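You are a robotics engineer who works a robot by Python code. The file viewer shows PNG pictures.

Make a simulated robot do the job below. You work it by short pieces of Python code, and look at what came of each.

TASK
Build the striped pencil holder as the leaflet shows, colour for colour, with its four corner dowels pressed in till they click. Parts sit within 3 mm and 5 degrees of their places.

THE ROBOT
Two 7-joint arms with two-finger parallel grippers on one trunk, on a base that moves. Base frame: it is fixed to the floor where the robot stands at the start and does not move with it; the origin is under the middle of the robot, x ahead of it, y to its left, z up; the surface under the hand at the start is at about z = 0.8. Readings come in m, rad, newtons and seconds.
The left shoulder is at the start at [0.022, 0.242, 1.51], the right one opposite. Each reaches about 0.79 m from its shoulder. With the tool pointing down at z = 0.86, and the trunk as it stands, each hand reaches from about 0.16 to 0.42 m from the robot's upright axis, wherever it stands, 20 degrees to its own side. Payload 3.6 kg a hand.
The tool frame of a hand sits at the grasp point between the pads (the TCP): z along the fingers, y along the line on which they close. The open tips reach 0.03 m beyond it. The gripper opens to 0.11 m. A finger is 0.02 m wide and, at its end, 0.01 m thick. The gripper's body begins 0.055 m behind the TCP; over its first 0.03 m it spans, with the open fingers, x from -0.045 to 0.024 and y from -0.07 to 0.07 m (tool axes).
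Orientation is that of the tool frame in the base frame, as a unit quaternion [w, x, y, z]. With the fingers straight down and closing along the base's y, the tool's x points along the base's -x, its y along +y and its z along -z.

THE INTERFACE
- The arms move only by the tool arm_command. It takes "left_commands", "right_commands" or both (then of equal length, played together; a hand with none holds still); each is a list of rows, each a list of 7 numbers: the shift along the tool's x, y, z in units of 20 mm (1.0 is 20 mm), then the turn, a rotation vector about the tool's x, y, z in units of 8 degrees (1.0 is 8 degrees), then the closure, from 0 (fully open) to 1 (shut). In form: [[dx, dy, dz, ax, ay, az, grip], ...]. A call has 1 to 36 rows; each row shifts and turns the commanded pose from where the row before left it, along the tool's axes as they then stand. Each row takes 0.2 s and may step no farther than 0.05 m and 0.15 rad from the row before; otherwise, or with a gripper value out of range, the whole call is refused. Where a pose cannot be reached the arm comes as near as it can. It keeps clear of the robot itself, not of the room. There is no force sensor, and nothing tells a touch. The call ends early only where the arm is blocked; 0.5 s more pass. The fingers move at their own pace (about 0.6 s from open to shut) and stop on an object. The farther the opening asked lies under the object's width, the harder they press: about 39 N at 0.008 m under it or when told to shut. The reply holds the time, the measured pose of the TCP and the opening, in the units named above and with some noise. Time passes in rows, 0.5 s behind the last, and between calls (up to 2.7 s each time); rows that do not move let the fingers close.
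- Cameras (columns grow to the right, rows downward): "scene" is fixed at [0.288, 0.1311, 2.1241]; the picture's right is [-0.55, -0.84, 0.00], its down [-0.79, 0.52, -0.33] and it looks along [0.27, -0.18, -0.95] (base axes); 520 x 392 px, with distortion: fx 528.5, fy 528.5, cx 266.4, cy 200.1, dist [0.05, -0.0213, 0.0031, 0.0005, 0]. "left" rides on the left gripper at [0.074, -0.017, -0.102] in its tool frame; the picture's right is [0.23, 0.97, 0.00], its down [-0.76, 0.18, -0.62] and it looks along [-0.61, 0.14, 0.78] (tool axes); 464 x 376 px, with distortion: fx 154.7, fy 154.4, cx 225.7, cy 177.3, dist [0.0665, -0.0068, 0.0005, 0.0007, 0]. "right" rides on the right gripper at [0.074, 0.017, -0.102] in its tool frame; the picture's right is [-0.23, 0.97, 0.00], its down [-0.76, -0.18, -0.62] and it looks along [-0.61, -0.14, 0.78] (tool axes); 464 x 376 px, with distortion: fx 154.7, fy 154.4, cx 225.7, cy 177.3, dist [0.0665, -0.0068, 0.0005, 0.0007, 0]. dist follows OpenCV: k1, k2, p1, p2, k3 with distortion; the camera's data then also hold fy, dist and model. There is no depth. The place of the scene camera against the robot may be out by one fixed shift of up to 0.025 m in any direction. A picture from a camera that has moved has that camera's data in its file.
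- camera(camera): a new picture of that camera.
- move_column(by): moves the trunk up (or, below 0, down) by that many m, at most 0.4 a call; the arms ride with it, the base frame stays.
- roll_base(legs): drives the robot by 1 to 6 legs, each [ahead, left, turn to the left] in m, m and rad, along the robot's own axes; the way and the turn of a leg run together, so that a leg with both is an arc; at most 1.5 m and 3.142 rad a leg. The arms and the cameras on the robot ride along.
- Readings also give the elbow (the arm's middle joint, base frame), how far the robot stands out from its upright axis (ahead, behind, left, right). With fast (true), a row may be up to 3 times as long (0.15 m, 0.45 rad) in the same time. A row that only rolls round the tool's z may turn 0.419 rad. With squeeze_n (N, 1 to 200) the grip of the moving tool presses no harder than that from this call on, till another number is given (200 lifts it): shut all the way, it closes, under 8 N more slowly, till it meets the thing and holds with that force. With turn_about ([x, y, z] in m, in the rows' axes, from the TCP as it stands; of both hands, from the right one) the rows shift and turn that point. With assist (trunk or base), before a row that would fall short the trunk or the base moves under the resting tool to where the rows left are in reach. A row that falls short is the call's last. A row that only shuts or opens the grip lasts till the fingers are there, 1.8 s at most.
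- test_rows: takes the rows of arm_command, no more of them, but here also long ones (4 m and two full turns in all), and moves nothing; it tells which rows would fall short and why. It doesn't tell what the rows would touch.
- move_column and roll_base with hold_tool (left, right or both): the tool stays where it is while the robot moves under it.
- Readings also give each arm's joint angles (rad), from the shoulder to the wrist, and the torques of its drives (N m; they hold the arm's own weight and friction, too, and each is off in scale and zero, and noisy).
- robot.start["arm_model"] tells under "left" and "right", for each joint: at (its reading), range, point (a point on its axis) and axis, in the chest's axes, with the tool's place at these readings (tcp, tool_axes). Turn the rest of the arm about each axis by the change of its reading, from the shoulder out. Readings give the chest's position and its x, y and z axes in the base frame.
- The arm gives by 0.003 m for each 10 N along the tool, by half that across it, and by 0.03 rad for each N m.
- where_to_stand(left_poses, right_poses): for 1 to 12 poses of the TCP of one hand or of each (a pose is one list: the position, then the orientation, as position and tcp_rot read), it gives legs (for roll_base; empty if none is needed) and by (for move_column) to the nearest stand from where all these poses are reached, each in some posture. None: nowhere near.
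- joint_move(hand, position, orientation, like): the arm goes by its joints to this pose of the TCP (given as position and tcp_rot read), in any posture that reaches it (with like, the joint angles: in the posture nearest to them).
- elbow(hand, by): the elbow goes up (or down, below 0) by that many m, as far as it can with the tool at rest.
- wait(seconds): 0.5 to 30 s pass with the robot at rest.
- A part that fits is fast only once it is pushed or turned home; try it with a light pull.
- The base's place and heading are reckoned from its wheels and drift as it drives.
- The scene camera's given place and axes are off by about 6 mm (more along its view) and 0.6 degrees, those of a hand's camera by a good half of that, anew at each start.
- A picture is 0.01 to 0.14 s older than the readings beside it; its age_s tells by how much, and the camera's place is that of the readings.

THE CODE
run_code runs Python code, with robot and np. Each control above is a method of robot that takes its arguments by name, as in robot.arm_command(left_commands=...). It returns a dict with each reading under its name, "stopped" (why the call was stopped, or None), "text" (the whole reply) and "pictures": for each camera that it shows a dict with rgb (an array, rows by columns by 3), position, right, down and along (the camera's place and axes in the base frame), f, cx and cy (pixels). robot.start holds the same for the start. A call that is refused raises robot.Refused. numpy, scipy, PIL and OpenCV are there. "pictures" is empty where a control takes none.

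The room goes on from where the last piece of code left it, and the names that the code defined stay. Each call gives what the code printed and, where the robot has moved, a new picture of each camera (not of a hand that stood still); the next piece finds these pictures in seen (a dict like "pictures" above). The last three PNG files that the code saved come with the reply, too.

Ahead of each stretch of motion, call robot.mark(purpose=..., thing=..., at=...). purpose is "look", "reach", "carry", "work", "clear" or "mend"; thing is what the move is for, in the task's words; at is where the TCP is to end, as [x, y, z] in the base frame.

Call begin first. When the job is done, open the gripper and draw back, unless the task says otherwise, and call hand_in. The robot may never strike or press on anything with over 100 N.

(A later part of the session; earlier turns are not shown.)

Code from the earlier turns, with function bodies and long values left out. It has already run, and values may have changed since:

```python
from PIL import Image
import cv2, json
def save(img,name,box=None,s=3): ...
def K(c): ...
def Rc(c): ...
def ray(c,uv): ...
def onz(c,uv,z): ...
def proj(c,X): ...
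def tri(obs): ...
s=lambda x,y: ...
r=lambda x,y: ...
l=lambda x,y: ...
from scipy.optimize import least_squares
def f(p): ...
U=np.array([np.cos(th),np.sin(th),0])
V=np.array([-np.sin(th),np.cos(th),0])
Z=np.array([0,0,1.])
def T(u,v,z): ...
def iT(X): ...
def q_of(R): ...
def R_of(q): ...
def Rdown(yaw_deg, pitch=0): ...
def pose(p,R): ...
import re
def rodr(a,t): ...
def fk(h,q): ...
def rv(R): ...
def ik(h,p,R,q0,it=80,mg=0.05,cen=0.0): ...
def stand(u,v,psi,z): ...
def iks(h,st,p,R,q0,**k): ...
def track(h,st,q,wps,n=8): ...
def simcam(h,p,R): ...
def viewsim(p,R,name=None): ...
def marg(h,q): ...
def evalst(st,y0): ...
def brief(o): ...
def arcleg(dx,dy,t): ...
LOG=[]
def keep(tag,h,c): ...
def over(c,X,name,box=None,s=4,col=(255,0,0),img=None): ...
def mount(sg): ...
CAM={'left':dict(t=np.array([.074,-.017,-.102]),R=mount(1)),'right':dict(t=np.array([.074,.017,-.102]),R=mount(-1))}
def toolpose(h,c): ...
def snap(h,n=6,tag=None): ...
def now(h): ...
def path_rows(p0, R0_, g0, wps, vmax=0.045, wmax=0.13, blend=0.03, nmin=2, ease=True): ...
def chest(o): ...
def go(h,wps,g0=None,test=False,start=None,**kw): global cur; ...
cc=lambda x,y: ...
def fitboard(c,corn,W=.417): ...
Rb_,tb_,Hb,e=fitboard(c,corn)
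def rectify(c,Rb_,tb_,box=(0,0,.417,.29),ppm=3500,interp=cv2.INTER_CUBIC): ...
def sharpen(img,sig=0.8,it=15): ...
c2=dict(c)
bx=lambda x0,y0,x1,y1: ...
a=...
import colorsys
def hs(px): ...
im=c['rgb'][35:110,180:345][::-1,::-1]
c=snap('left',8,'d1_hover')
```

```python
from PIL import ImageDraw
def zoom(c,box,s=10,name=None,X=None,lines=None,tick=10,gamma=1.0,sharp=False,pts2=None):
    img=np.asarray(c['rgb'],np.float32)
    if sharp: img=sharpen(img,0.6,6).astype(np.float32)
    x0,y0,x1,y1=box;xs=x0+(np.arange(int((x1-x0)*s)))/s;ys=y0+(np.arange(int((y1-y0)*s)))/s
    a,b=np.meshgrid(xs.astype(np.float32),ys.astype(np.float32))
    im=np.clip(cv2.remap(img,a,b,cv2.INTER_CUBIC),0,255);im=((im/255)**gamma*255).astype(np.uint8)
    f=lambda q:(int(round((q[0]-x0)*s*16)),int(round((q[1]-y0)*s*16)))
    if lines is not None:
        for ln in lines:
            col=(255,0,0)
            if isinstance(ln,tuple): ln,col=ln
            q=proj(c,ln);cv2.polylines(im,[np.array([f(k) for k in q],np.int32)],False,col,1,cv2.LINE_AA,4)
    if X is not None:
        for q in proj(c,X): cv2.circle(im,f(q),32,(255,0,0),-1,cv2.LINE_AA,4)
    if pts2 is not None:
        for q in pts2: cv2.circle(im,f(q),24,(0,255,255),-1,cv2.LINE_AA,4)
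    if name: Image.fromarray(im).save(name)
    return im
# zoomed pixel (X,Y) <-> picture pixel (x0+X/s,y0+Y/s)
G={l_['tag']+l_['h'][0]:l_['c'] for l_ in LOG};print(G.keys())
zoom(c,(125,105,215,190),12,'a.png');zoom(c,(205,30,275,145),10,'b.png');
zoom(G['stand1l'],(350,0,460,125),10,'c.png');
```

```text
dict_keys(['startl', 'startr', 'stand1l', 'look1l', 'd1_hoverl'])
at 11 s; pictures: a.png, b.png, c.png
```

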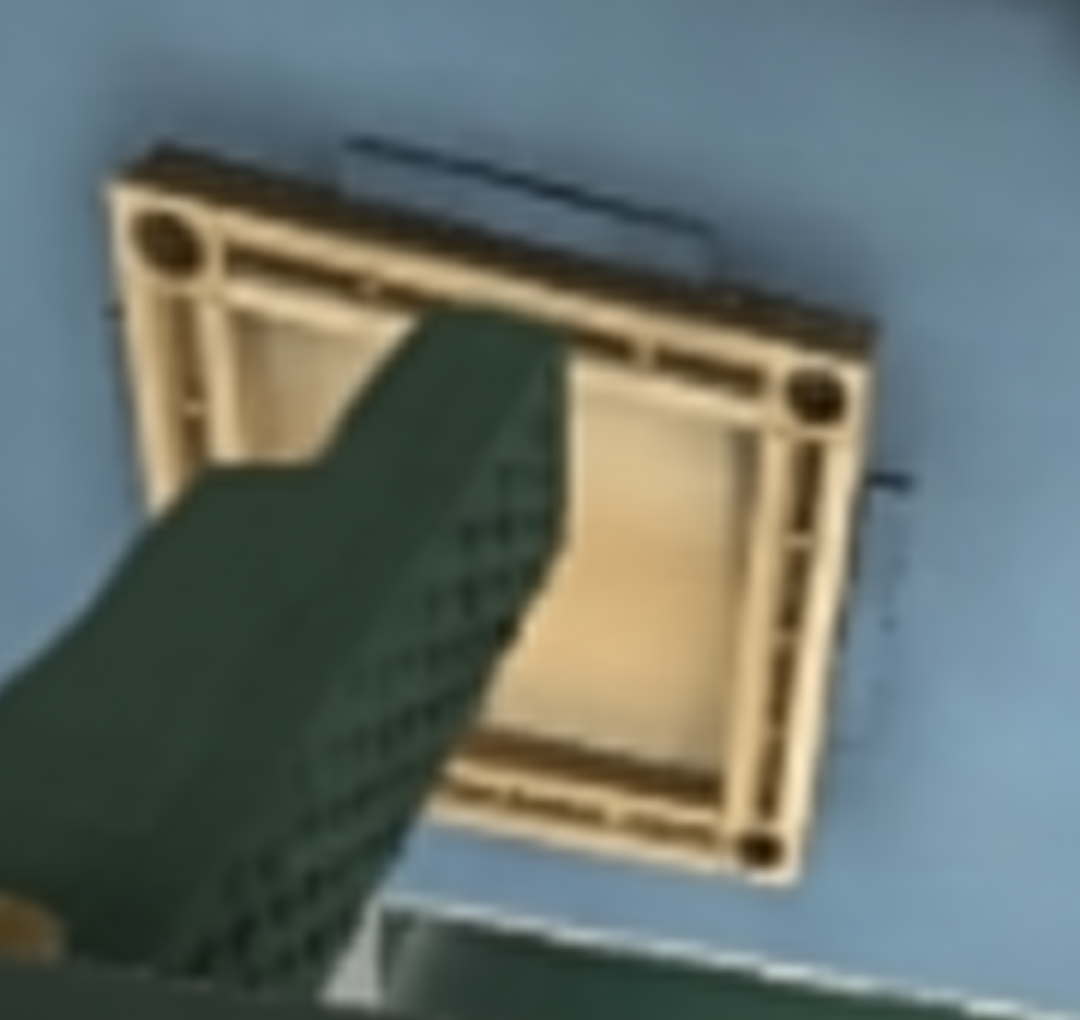

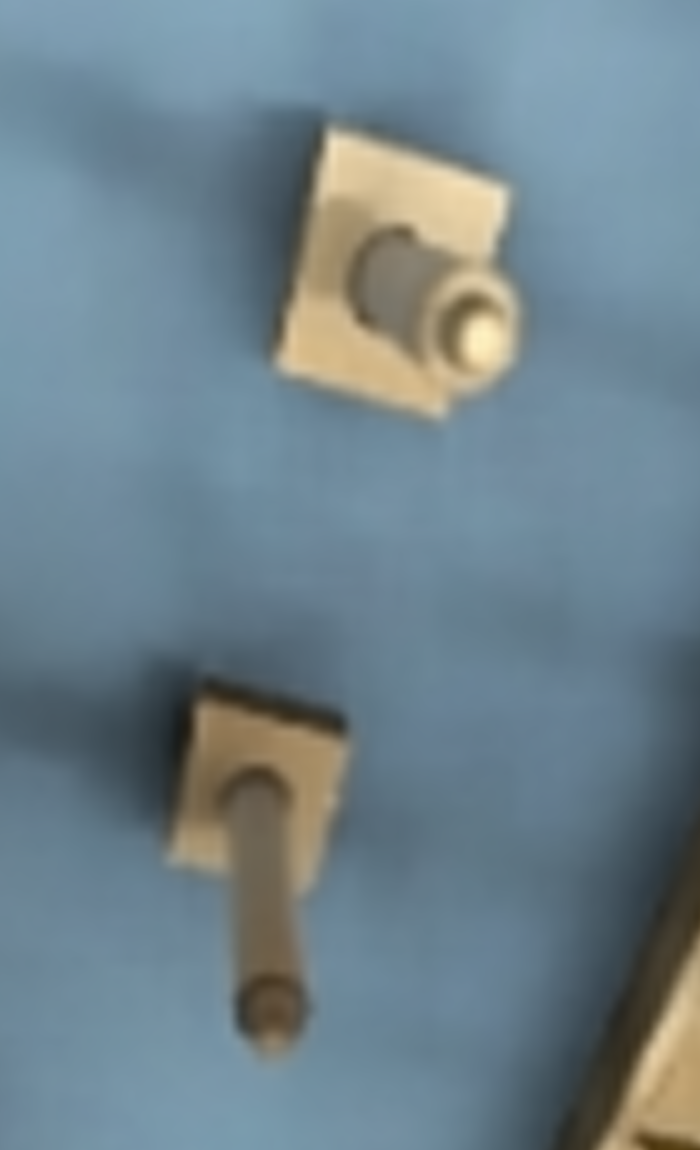

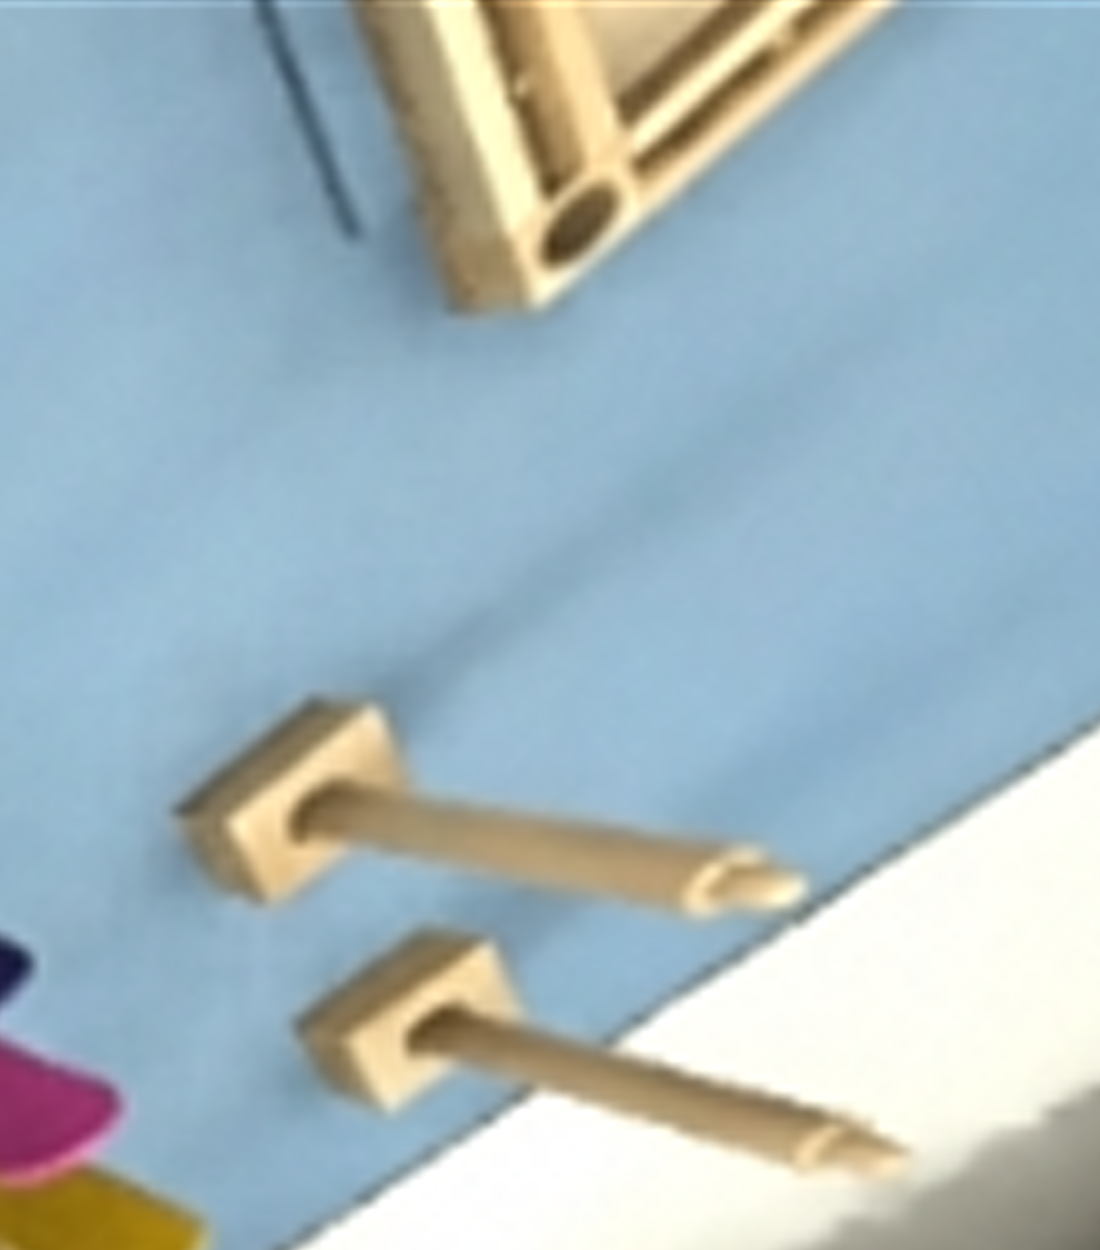

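```python
zoom(G['look1l'],(170,160,290,215),12,'a.png');zoom(c,(50,0,130,95),12,'b.png');
zoom(G['stand1l'],(270,40,410,200),8,'c.png');
```

```text
at 11 s; pictures: a.png, b.png, c.png
```

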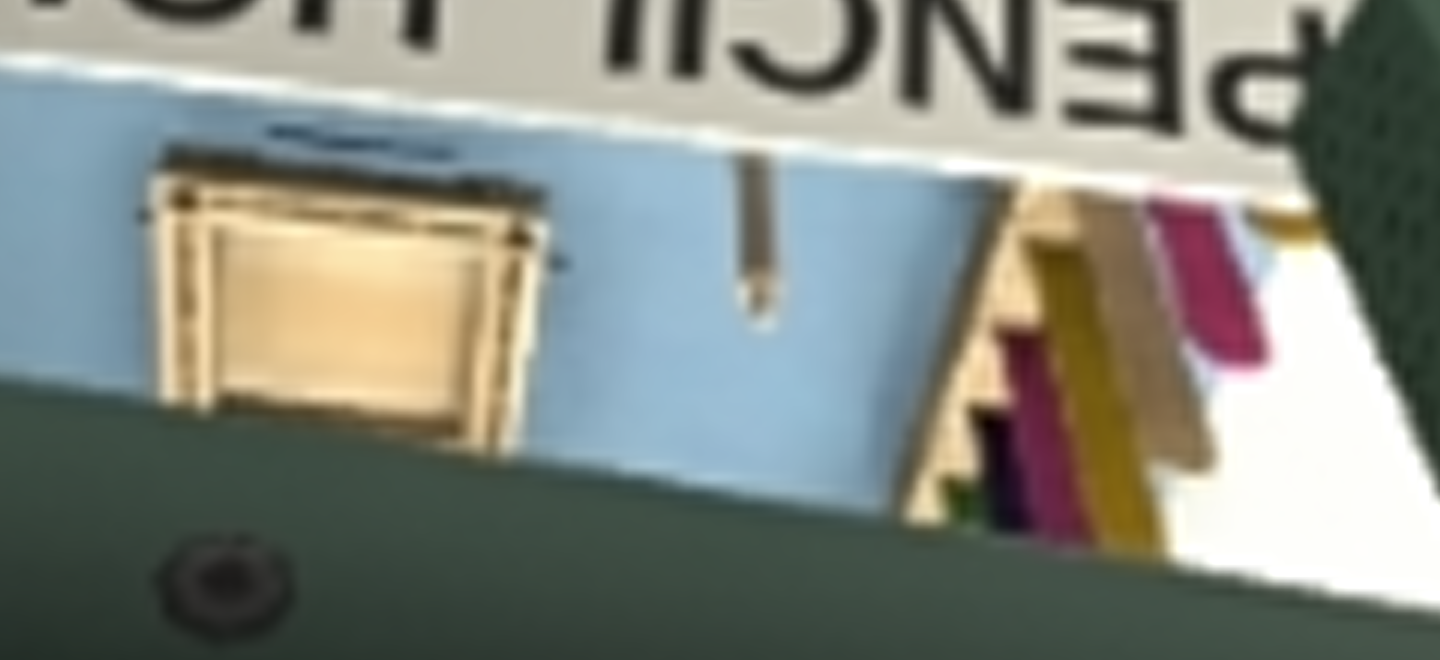

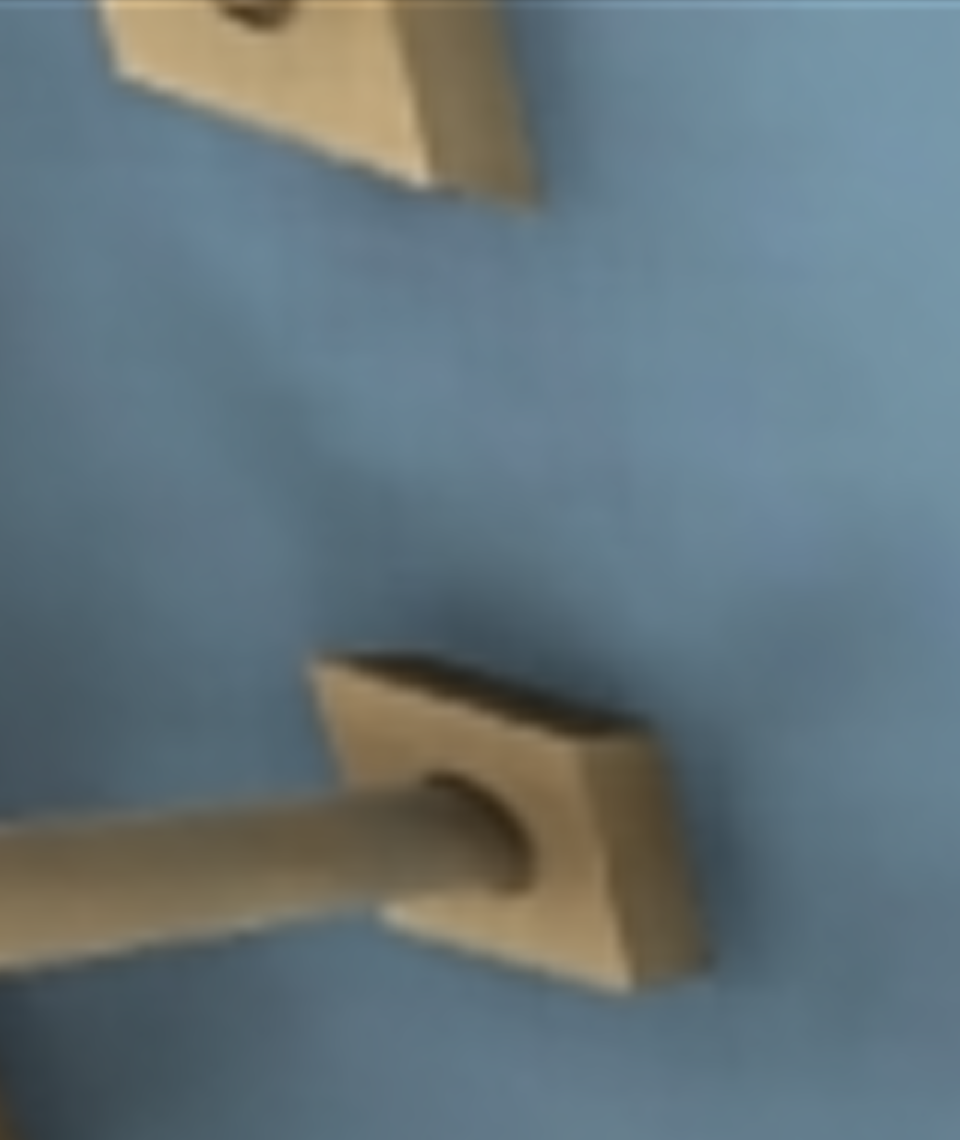

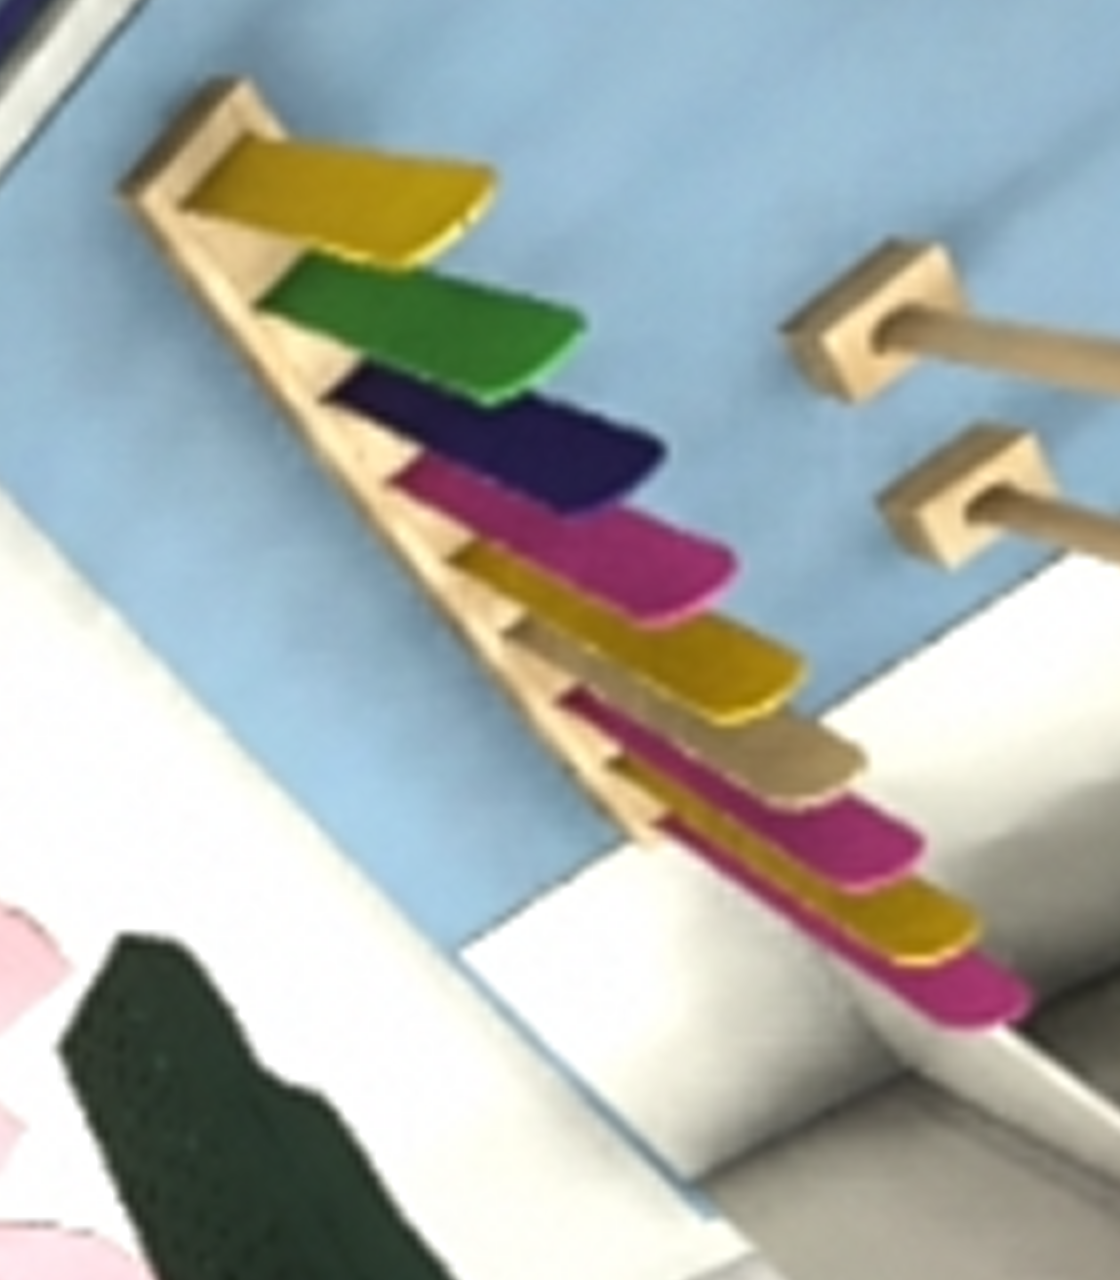

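```python
zoom(c,(230,0,420,210),6,'a.png');zoom(c,(100,120,190,200),12,'b.png',gamma=.6);zoom(c,(265,145,345,225),12,'c.png',gamma=.6);
```

```text
at 11 s; pictures: a.png, b.png, c.png
```

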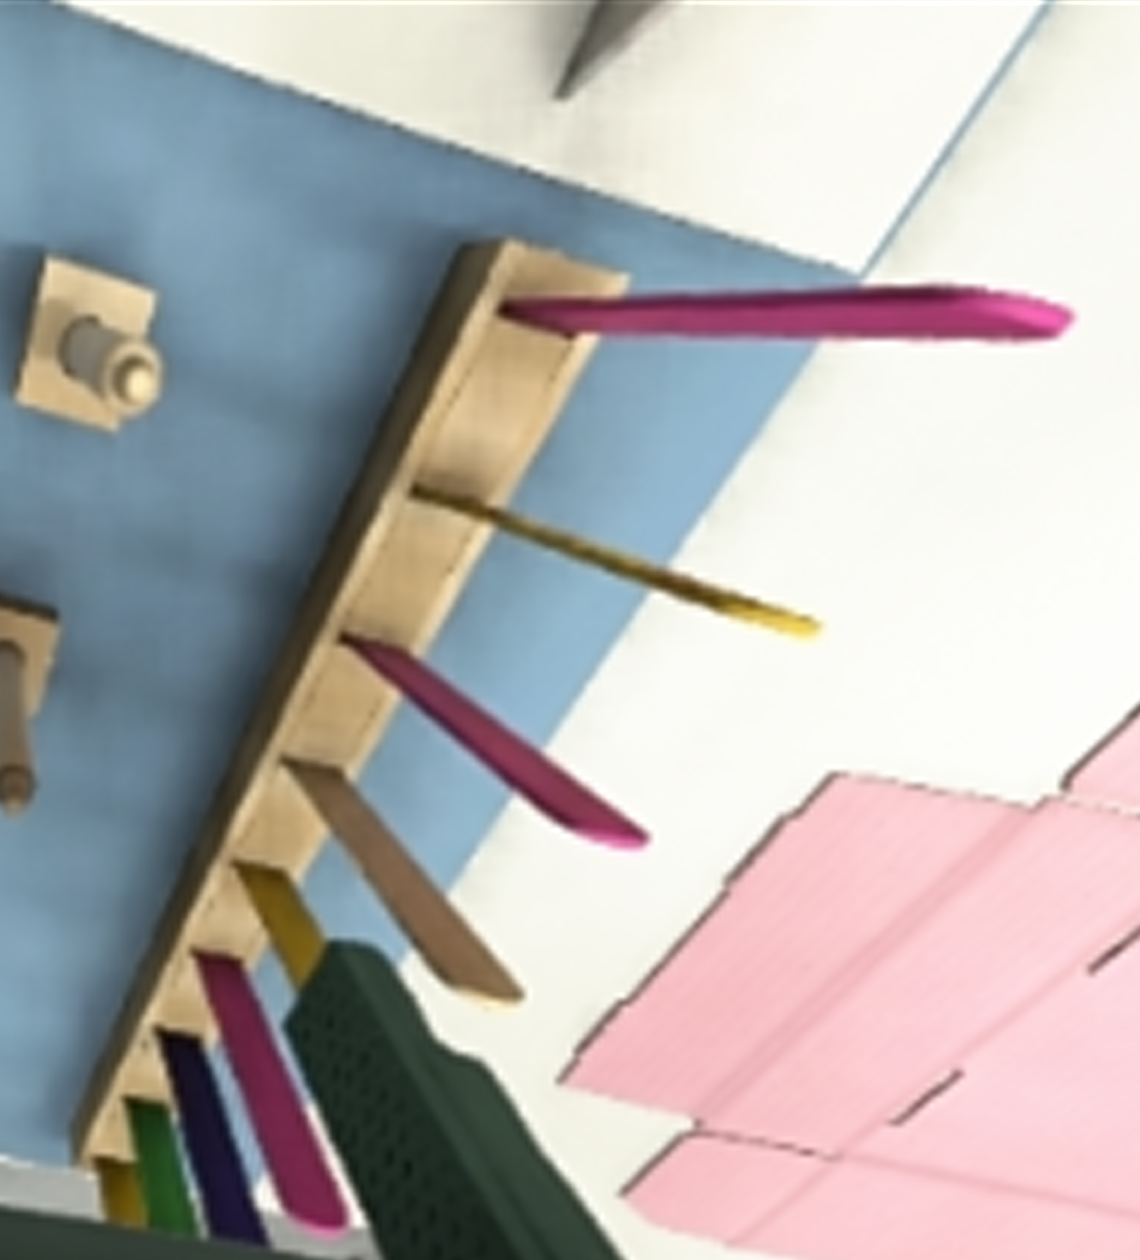

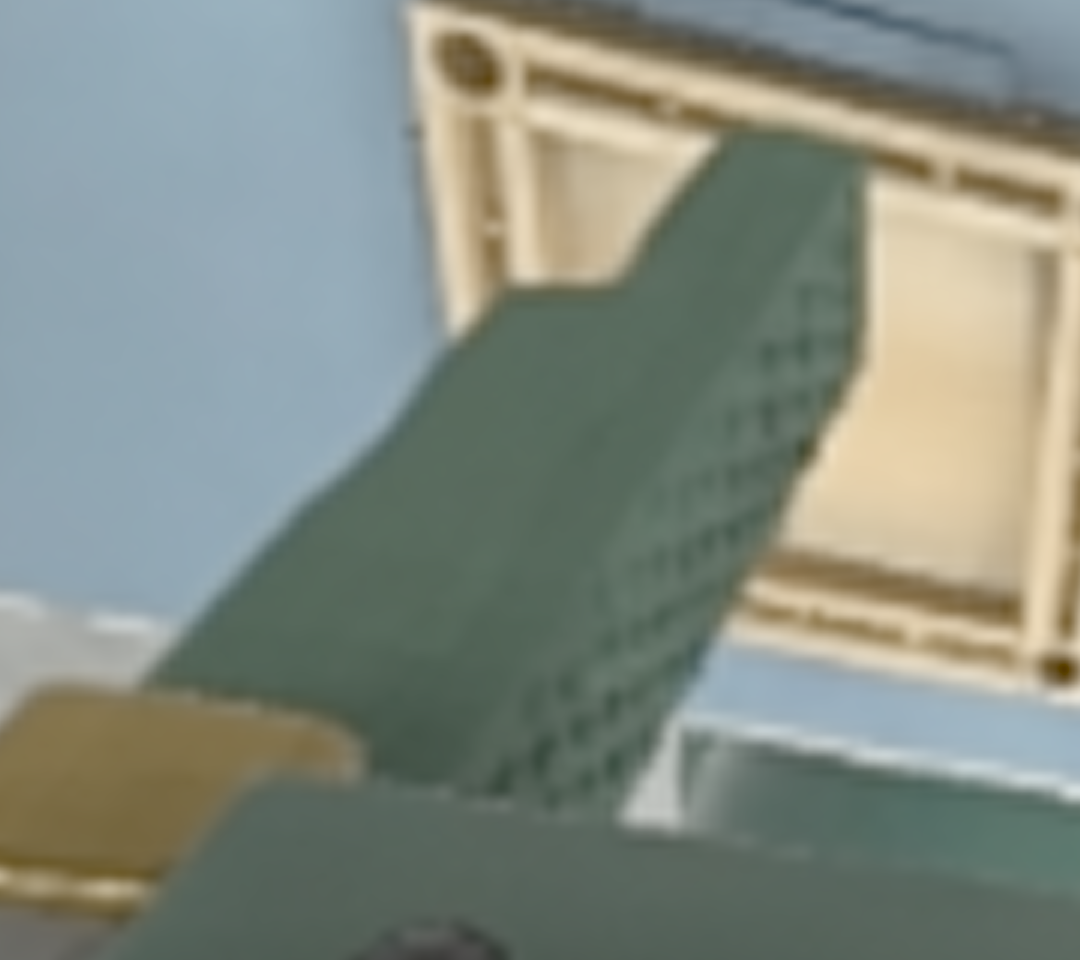

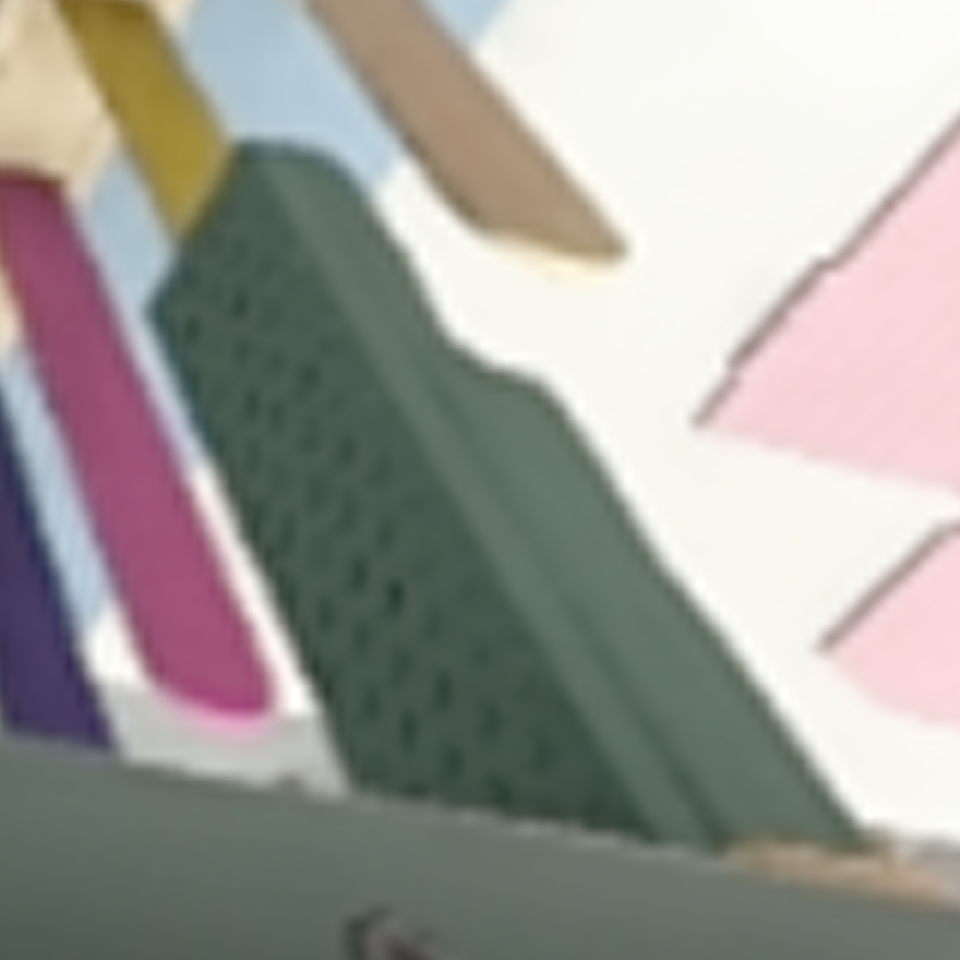

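```python
TB=np.array([U,V,Z]).T   # table->base
CAL={'left':np.zeros(6),'right':np.zeros(6)}
def calcam(h,c,cal=None,dpose=None):
    cal=CAL[h] if cal is None else cal
    if 'tool' not in c: c['tool']=toolpose(h,c)
    p,R=c['tool']
    if dpose is not None: p=p+dpose[:3];R=rodv(dpose[3:])@R
    M=R@rodv(cal[3:])@CAM[h]['R'];d=dict(c);d['position']=p+R@(CAM[h]['t']+cal[:3]);d['right'],d['down'],d['along']=M.T;d['Rm']=M;return d
def rodv(w):
    n=np.linalg.norm(w);return np.eye(3) if n<1e-12 else rodr(w/n,n)
_Rc=Rc
def Rc(c): return c['Rm'] if 'Rm' in c else _Rc(c)
def zz(box,s_): return lambda x,y:(box[0]+x/s_,box[1]+y/s_)
OBS=[]
def add(view,z_,**k):
    for n,p in k.items(): OBS.append((view,n,z_(*p)))
add('d1_hoverl',zz((125,105),12),bFL=(108,184),bFR=(872,366),bNR=(797,884),hFL=(169,243),hFR=(819,396),hNR=(760,849))
add('d1_hoverl',zz((205,30),10),R2FL=(330,125),R2FR=(513,188),R2NR=(443,421),R2NL=(277,368),R1FL=(198,697),R1FR=(352,739),R1NL=(167,860),R2s=(467,328),R1s=(272,1010),R2t=(480,340))
add('d1_hoverl',zz((230,0),6),rkFL=(508,240),rkFR=(631,276),rkNL=(80,1165),sbNR=(862,276))
add('stand1l',zz((350,0),10),hFR=(583,224),bFR=(537,310),R1NR=(226,822),R1NL=(372,706),R1FR=(269,905),R2NR=(345,1040),R2NL=(482,934),R2FR=(393,1111),R1s=(728,882),R2s=(828,1147),R2t=(912,1160),R1t=(808,888))
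add('stand1l',zz((270,40),8),rkNL=(244,82),rkFR=(648,850),sbNR=(458,955))
add('look1l',zz((170,160),12),bFL=(152,176),bFR=(549,222),hFL=(185,200),hFR=(518,236),R1s=(758,288),R1t=(762,328))
FING=[((.01,-.0549,.03),(172.1,132.9)),((-.01,-.0549,.03),(172.2,150.4)),((.01,.0549,.03),(284.7,156.8)),((-.01,.0549,.03),(277.3,170.8))]
cn=calcam('left',c);pt,Rt=c['tool']
for X,uv in FING: print(proj(cn,pt+Rt@np.array(X))[0],uv)
names=sorted({n for v_,n,_ in OBS if sum(1 for o_ in OBS if o_[1]==n)>1})
X0=np.array([tri([(G[v_],uv) for v_,m,uv in OBS if m==n])[0] for n in names])
def fBA(x,usef=1):
    cal=x[:6];X=x[6:].reshape(-1,3);cs={k:calcam('left',G[k],cal) for k in ('d1_hoverl','stand1l','look1l')};r_=[]
    for v_,n,uv in OBS:
        if n in names: r_.append((proj(cs[v_],X[names.index(n)])[0]-uv)/.3)
    for Xf,uv in FING: r_.append(usef*(proj(cs['d1_hoverl'],pt+Rt@np.array(Xf))[0]-uv)/.4)
    return np.concatenate(r_+[cal[:3]/.003,cal[3:]/.006])
for uf in (0,1):
    o=least_squares(fBA,np.r_[np.zeros(6),X0.ravel()],args=(uf,),x_scale=.001)
    cov=np.linalg.inv(o.jac.T@o.jac);print('cal',o.x[:6]*1000,'sd',np.sqrt(np.diag(cov))[:6]*1000,'rms px',np.sqrt(np.mean(o.fun[:-14]**2))*.3,o.fun[-14:-6]*.4)
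for n,X in zip(names,o.x[6:].reshape(-1,3)): print(n,iT(X))
CAL['left']=o.x[:6].copy()
```

```text
[166.6223 131.2251] (172.1, 132.9)
[166.8341 151.0968] (172.2, 150.4)
[282.5727 156.1642] (284.7, 156.8)
[273.8696 172.1888] (277.3, 170.8)
cal [  5.3129  -5.837   -0.0413  -0.8076 -10.0991  -0.242 ] sd [1.0227 1.3753 2.9999 2.3151 1.6576 2.5622] rms px 0.14455210263714818 [ 0.  0.  0.  0.  0.  0. -0.  0.]
cal [ 2.5337 -4.2436 -3.1197  1.8383 -8.309  -5.1208] sd [0.3647 0.357  0.4696 1.7825 1.4547 1.5072] rms px 0.19389501824696762 [ 0.5893 -0.9138  0.133   0.7067 -0.081  -0.1344 -1.4442  1.3318]
R1FR [ 0.693  -0.136   0.8211]
R1NL [ 0.6674 -0.1103  0.8222]
R1s [ 0.6805 -0.123   0.911 ]
R1t [ 0.6807 -0.1222  0.9232]
R2FR [ 0.7631 -0.1368  0.8233]
R2NL [ 0.7373 -0.1106  0.82  ]
R2NR [ 0.7371 -0.1366  0.8217]
R2s [ 0.7503 -0.1243  0.9099]
R2t [ 0.7501 -0.1236  0.9234]
bFL [0.6184 0.0428 0.8149]
bFR [ 0.6218 -0.0728  0.8225]
hFL [0.6132 0.0332 0.8188]
hFR [ 0.6147 -0.0648  0.8225]
rkFR [ 0.7862 -0.2342  0.8293]
rkNL [ 0.4958 -0.2017  0.8288]
sbNR [ 0.7985 -0.2959  0.8075]
at 11 s; pictures: none, as the robot has not moved
```

```python
o=go('left',[(T(.681,-.124,.955),Rdown(-180),.6),(T(.681,-.124,.9135),Rdown(-180),.72)],vmax=.025)
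c=snap('left',8,'d1_pre');zoom(calcam('left',c),(110,20,330,220),6,'a.png',X=[T(.6805,-.123,.911),T(.6807,-.1222,.9232),T(.6147,-.0648,.8225),T(.6132,.0332,.8188)]);
print(iT(c['tool'][0]),iT(np.array(o['left_position'])),iT(toolpose('left',o['pictures']['left'])[0]))
```

```text
rows 5 t 11.9 stopped None ["left joints allow a turn about the tool's z of: [1.396, -6.283]"] | at [ 0.6804 -0.1237  0.9134] err mm [-0.6  0.3 -0.1] deg [ 0.05 -0.08 -0.04] open 0.0306 q [-0.016, 0.449, -0.035, 1.246, 0.897, -1.477, -1.71]
Traceback (most recent call last):
  File "code25", line 4, in <module>
    print(iT(c['tool'][0]),iT(np.array(o['left_position'])),iT(toolpose('left',o['pictures']['left'])[0]))
                                                                               ~~~~~~~~~~~~~^^^^^^^^
KeyError: 'left'
at 12 s; pictures: scene, left, a.png
```

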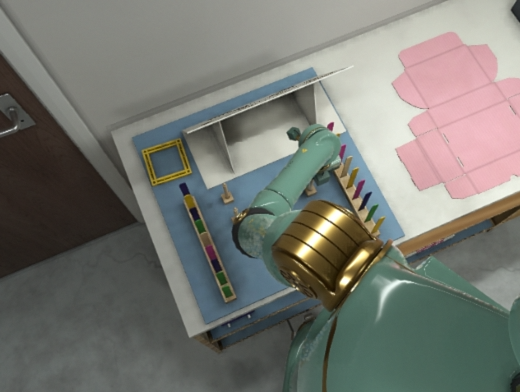

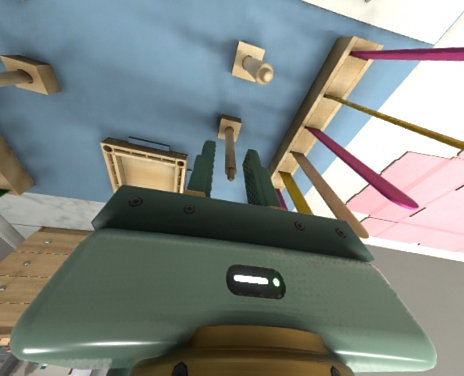

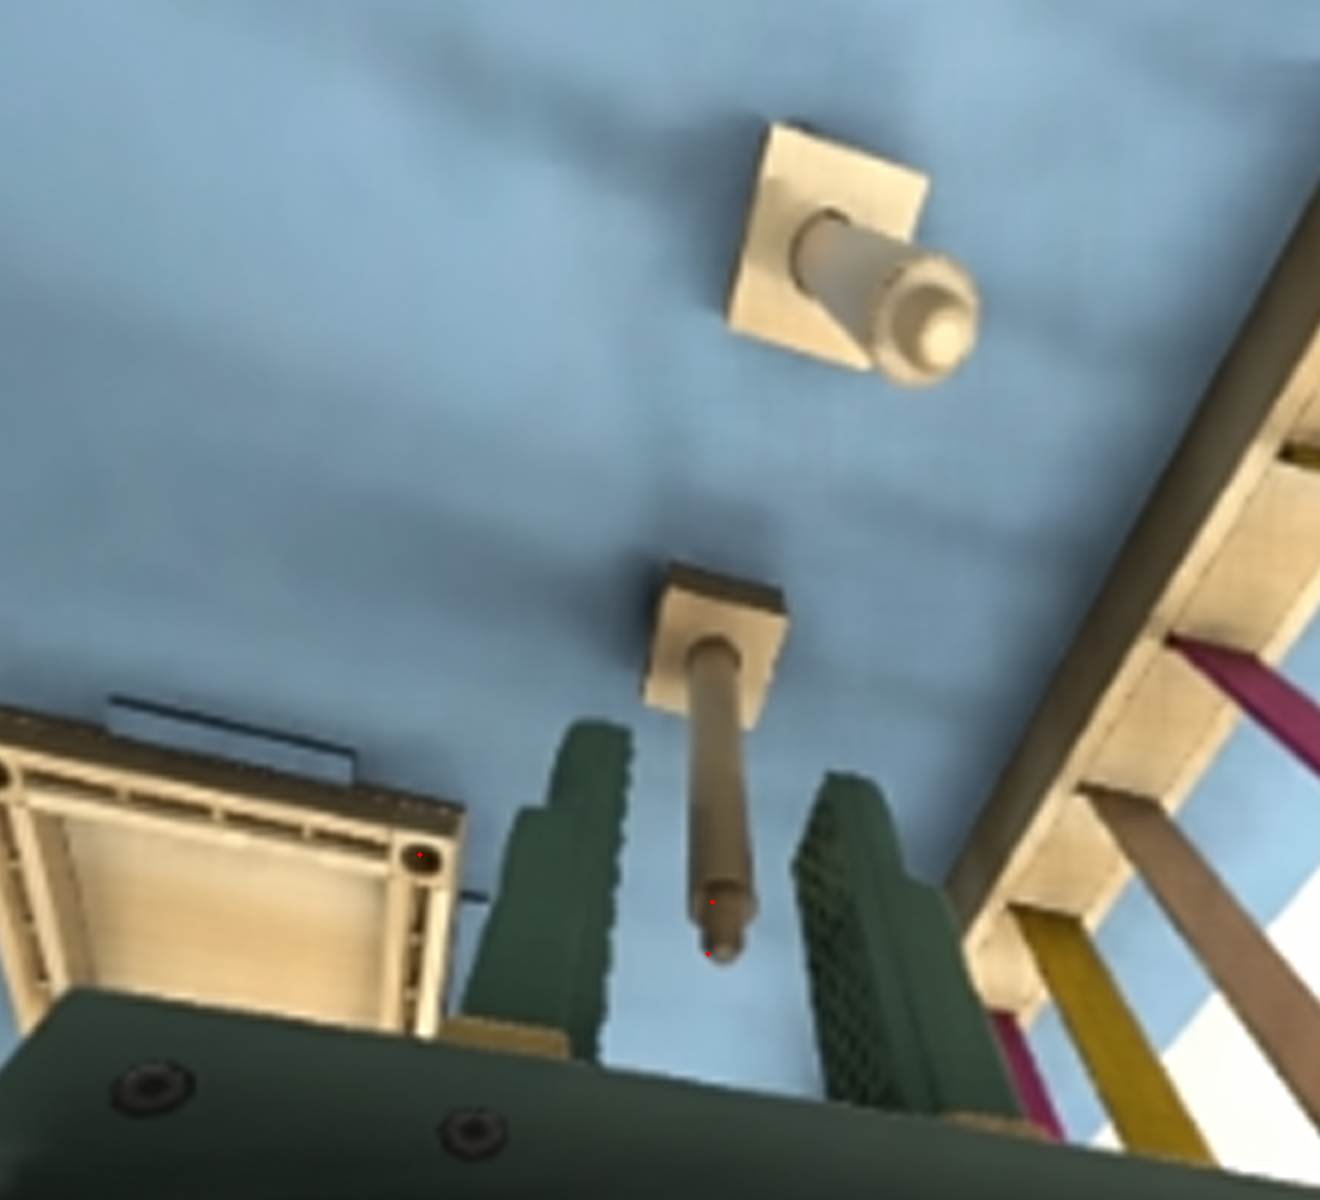

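```python
from scipy.ndimage import map_coordinates, gaussian_filter
BODY={'left':np.array([(121,185),(200,195),(293,207),(338,217),(376,259),(440,340),(440,376),(6,376),(8,340),(90,224)]),
      'right':np.array([(100,215),(160,205),(300,185),(345,176),(382,222),(464,320),(464,376),(0,376),(0,360),(72,260)])}
def gmask(h,cc_,opening):
    m=np.zeros((376,464),np.uint8);cv2.fillPoly(m,[BODY[h]],1);p,R=cc_['tool']
    for sg in (-1,1):
        for (x0,x1,y0,y1,z0,z1) in [(-.010,.010,0,.0105,0,.030),(-.011,.011,0,.02,-.02,.012),(-.012,.012,0,.024,-.055,-.01),(-.02,.022,0.002,.032,-.07,-.045)]:
            X=np.array([(x,sg*(opening/2+y),z) for x in (x0,x1) for y in (y0,y1) for z in (z0,z1)])
            cv2.fillConvexPoly(m,cv2.convexHull(np.round(proj(cc_,p+X@R.T)).astype(np.int32)),1)
    return cv2.dilate(m,np.ones((5,5),np.uint8))
def seg(a,b,t0=.12,t1=.88): a=np.array(a,float);b=np.array(b,float);return lambda t:a+(b-a)*(t0+(t1-t0)*t)[:,None]
def circ(cn_,r_,a0=0,a1=2*np.pi): cn_=np.array(cn_,float);return lambda t:cn_+r_*np.stack([np.cos(a0+(a1-a0)*t),np.sin(a0+(a1-a0)*t),0*t],1)
def sil(a,b,r_,cam,sg,t0=.1,t1=.9):
    a=np.array(a,float);b=np.array(b,float);ax=(b-a)/np.linalg.norm(b-a);d=cam-a;d=d-ax*(d@ax);D=np.linalg.norm(d);d/=D;n=np.cross(ax,d)
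    ca=min(r_/D,.99);off=r_*(ca*d+sg*np.sqrt(1-ca*ca)*n);return seg(a+off,b+off,t0,t1)
def R2(a): return np.array([[np.cos(a),-np.sin(a),0],[np.sin(a),np.cos(a),0],[0,0,1]])
def boxedges(E,nm,cn_,hx,hy,yaw,z1,z0=None,cam=None):
    C=[np.array([cn_[0],cn_[1],0])+R2(yaw)@np.array([sx*hx,sy*hy,0]) for sx,sy in ((1,1),(1,-1),(-1,-1),(-1,1))]
    for i in range(4):
        a,b=C[i],C[(i+1)%4];E[nm+'t%d'%i]=seg(a+[0,0,z1],b+[0,0,z1])
        if z0 is not None: E[nm+'b%d'%i]=seg(a+[0,0,z0],b+[0,0,z0])
def facing(cn_,hx,hy,yaw,cam):
    d=R2(yaw).T@(cam-np.array([cn_[0],cn_[1],0]));return [d[0]-hx,-d[1]-hy,-d[0]-hx,d[1]-hy]
def measure(cc_,fn,mask,rng=2.0,step=1.5,thr=6,tab=True):
    img=cc_['_img'];W=(lambda X:X@TB.T) if tab else (lambda X:X)
    X=W(fn(np.linspace(0,1,12)))
    if (((X-cc_['position'])@cc_['along'])<0.02).any(): return None
    q=proj(cc_,X);n=int(np.clip(np.linalg.norm(np.diff(q,axis=0),axis=1).sum()/step,3,40));t=(np.arange(n)+.5)/n
    q=proj(cc_,W(fn(t)));d=proj(cc_,W(fn(t+1e-3)))-q;d/=np.linalg.norm(d,axis=1)[:,None]+1e-12;nr=np.stack([-d[:,1],d[:,0]],1)
    ok=(q[:,0]>3)&(q[:,0]<img.shape[1]-4)&(q[:,1]>3)&(q[:,1]<img.shape[0]-4)
    if mask is not None: ok[ok]&=mask[np.round(q[ok,1]).astype(int),np.round(q[ok,0]).astype(int)]==0
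    if not ok.any(): return None
    t,q,d,nr=t[ok],q[ok],d[ok],nr[ok];ss=np.arange(-rng-.5,rng+.51,.125)
    def samp(off): 
        P_=q[:,None]+nr[:,None]*ss[None,:,None]+off[:,None];return np.stack([map_coordinates(img[...,k],[P_[...,1],P_[...,0]],order=3,prefilter=False,mode='nearest') for k in range(3)],-1)
    pr=(samp(d*.6)+samp(0*d)+samp(-d*.6))/3;g=np.linalg.norm(pr[:,8:]-pr[:,:-8],axis=-1);sm=ss[4:-4]
    gt=np.linalg.norm(samp(d*.5)-samp(-d*.5),axis=-1)[:,4:-4]
    k=np.argmax(g*np.exp(-.5*(sm/(rng*.9))**2),1);idx=np.arange(len(k))
    for _ in range(6):
        k=np.clip(k,1,len(sm)-2);k=k+np.where(g[idx,k+1]>g[idx,k],1,np.where(g[idx,k-1]>g[idx,k],-1,0))
    good=(k>0)&(k<len(sm)-1);k=np.clip(k,1,len(sm)-2);a,b,c_=g[idx,k-1],g[idx,k],g[idx,k+1]
    off=sm[k]+.125*np.clip(.5*(a-c_)/(a-2*b+c_-1e-9),-1,1);good&=(b>thr)&(gt[idx,k]<.5*b)&(b>=a)&(b>=c_)
    if good.sum()<2: return None
    return t[good],(q+nr*off[:,None])[good],nr[good]
from scipy.ndimage import spline_filter
def prep(c):
    if '_img' not in c: c['_img']=np.stack([spline_filter(np.asarray(c['rgb'],float)[...,k],3) for k in range(3)],-1)
def fit(Pm,free,views,model,prior={},iters=(2.5,1.5,1.2),sig=.25,vsd=(.0003,.0007),extra=None,verbose=True):
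    # Pm: dict of arrays/floats; views: list of dict(c,h,open,sel); model(P,camT,view)->dict of edges (table frame)
    Pm={k:np.array(v_,float) for k,v_ in Pm.items()};keys=list(free)
    if vsd:
        for i in range(len(views)): Pm['dv%d'%i]=np.zeros(6);keys.append('dv%d'%i)
    sz=[Pm[k].size for k in keys];of=np.r_[0,np.cumsum(sz)]
    def unpack(x):
        Q=dict(Pm)
        for k,a,b in zip(keys,of[:-1],of[1:]): Q[k]=x[a:b].reshape(Pm[k].shape)
        return Q
    def cam(Q,i): v_=views[i];return calcam(v_['h'],v_['c'],Q.get('cal'+v_['h'],CAL[v_['h']]),Q.get('dv%d'%i) if vsd else None)
    x=np.concatenate([Pm[k].ravel() for k in keys])
    for rng in iters:
        Q=unpack(x);M=[]
        for i,v_ in enumerate(views):
            prep(v_['c']);cc_=cam(Q,i);mask=gmask(v_['h'],cc_,v_['open'])
            if 'occ' in v_: mask=mask|v_['occ'](Q,cc_)
            E=model(Q,iT(cc_['position']),v_);m={}
            for k,fn in E.items():
                if 'sel' in v_ and not v_['sel'](Q,k,iT(cc_['position'])): continue
                r_=measure(cc_,fn,None if k.startswith('!') else mask,rng)
                if r_ is not None: m[k]=r_
            M.append(m)
        def vres(Q,i):
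            if not M[i]: return np.zeros(0)
            cc_=cam(Q,i);E=model(Q,iT(cc_['position']),views[i]);m=M[i]
            X=np.vstack([E[k](m[k][0]) for k in m]);q=np.vstack([m[k][1] for k in m]);n=np.vstack([m[k][2] for k in m])
            return ((proj(cc_,X@TB.T)-q)*n).sum(1)
        def pres(Q):
            r_=[((Q[k]-np.array(m_))/np.array(s_)).ravel() for k,(m_,s_) in prior.items()]
            if vsd: r_+=[Q['dv%d'%i]/np.repeat(vsd,3) for i in range(len(views))]
            if extra: r_.append(extra(Q))
            return np.concatenate(r_+[np.zeros(0)])
        for gn in range(3):
            Q=unpack(x);rs=[vres(Q,i) for i in range(len(views))];r0=np.concatenate(rs);p0=pres(Q);st_=np.r_[0,np.cumsum([len(a) for a in rs])]
            if gn==0:
                J=np.zeros((len(r0),len(x)));Jp=np.zeros((len(p0),len(x)))
                for j in range(len(x)):
                    x1=x.copy();x1[j]+=1e-6;Q1=unpack(x1);kn=keys[np.searchsorted(of,j,side='right')-1]
                    for i in range(len(views)):
                        if kn.startswith('dv') and kn!='dv%d'%i: continue
                        J[st_[i]:st_[i+1],j]=(vres(Q1,i)-rs[i])/1e-6
                    Jp[:,j]=(pres(Q1)-p0)/1e-6
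                we=np.concatenate([np.full(len(m[k][0]),min(1,4/len(m[k][0]))) for m in M for k in m])
            dx=np.zeros(len(x))
            for _ in range(5):
                rr=r0+J@dx;w=we/(1+(rr/(sig*max(1,rng*1.0)))**2)/sig**2
                H=J.T@(J*w[:,None])+Jp.T@Jp+np.eye(len(x))/.01**2;dx=-np.linalg.solve(H,J.T@(w*r0)+Jp.T@p0)
            x=x+dx
    Q=unpack(x);sd=unpack(np.sqrt(np.diag(np.linalg.inv(H))));rs=[vres(Q,i) for i in range(len(views))]
    if verbose:
        for k in keys: print('%-8s'%k,np.round(Q[k]*1000,2),'+-',np.round(sd[k]*1000,2))
        print('n',[len(a) for a in rs],'med|r|',[round(float(np.median(np.abs(a))),2) for a in rs if len(a)])
    return Q,dict(M=M,cams=[cam(Q,i) for i in range(len(views))],rs=rs,sd=sd,views=views,model=model)
def show(Q,info,i,box,s=6,name='a.png',gamma=1.,lines=True):
    cc_=info['cams'][i];E=info['model'](Q,iT(cc_['position']),info['views'][i]);m=info['M'][i]
    return zoom(cc_,box,s,name,lines=[E[k](np.linspace(0,1,24))@TB.T for k in m] if lines else None,pts2=np.vstack([m[k][1] for k in m]),gamma=gamma)
DN=['R1','R2','L1','L2'];HN={'FR':(1,-1),'FL':(1,1),'NR':(-1,-1),'NL':(-1,1)}
def holepos(Q,n): b=Q['base'];return np.array([b[0],b[1],float(Q['zb'])])+R2(b[2])@np.array([HN[n][0],HN[n][1],0])*Q['hp']
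def model1(Q,cam,v_):
    E={};b=Q['base']
    boxedges(E,'base',b,Q['ba'],Q['ba'],b[2],Q['zb'])
    for n in HN: E['hole'+n]=circ(holepos(Q,n),Q['hr'])
    for n in DN:
        boxedges(E,'st'+n,Q['st'+n],Q['sh'],Q['sh'],Q['ty'],Q['zs'],Q['zm'])
        if n in v_.get('dow',DN):
            a=np.r_[Q['st'+n],Q['zs']];t_=np.r_[Q['top'+n],Q['zsh']]
            for sg in (-1,1): E['dw%s%d'%(n,sg)]=sil(a,t_,Q['rd'],cam,sg,.25,.92)
            an=np.arctan2(t_[1]-cam[1],t_[0]-cam[0])
            E['sh'+n]=circ(t_,Q['rd'],an+1.2,an+2*np.pi-1.2)
    k=Q['rkR'];boxedges(E,'rkR',k,Q['rkh'][0],Q['rkh'][1],Q['ty'],Q['zr'],Q['zm'])
    k=Q['rkL'];boxedges(E,'rkL',k,Q['rkh'][0],Q['rkh'][1],Q['ty'],Q['zr'],Q['zm'])
    return E
def sel1(Q,k,cam):
    m=re.match(r'(st..|rk.)([tb])(\d)',k)
    if m:
        hx,hy=(Q['sh'],Q['sh']) if k[0]=='s' else Q['rkh'];f=facing(Q[m.group(1)],hx,hy,Q['ty'],cam)[int(m.group(3))]
        return f>.03 if m.group(2)=='b' else (f<0 or f>.03)
    m=re.match(r'baset(\d)',k)
    if m: f=facing(Q['base'],Q['ba'],Q['ba'],Q['base'][2],cam)[int(m.group(1))];return f<0 or f>.03
    return True
def occ1(dows):
    def f(Q,cc_):
        m=np.zeros((376,464),np.uint8);return m
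    return f
G={l_['tag']+l_['h'][0]:l_['c'] for l_ in LOG}
PM=dict(calleft=CAL['left'],base=[.5655,-.0165,0.],ba=.057,zb=.8215,hp=.0485,hr=.0055,sh=.013,ty=-.005,zs=.8215,zm=.808,rd=.0047,zsh=.9105,
 stR1=[.680,-.123],stR2=[.750,-.1237],stL1=[.680,.087],stL2=[.750,.087],topR1=[.6805,-.1235],topR2=[.7503,-.1243],topL1=[.680,.087],topL2=[.750,.087],rkR=[.641,-.218],rkL=[.641,.185],rkh=[.145,.016],zr=.829)
VW=[dict(c=G['d1_prel'],h='left',open=.031,sel=sel1),dict(c=G['d1_hoverl'],h='left',open=.11,sel=sel1),dict(c=G['stand1l'],h='left',open=.11,sel=sel1)]
ims=[]
for v_ in VW[:2]:
    cc_=calcam('left',v_['c']);Q={k:np.array(x) for k,x in PM.items()};E=model1(Q,iT(cc_['position']),v_)
    ims.append(zoom(cc_,(0,0,400,220),3.5,lines=[E[k](np.linspace(0,1,24))@TB.T for k in E if sel1(Q,k,iT(cc_['position'])) and not k.startswith('rkLt0') and 'L2' not in k]))
Image.fromarray(np.vstack(ims)).save('a.png')
```

```text
at 12 s; pictures: a.png
```

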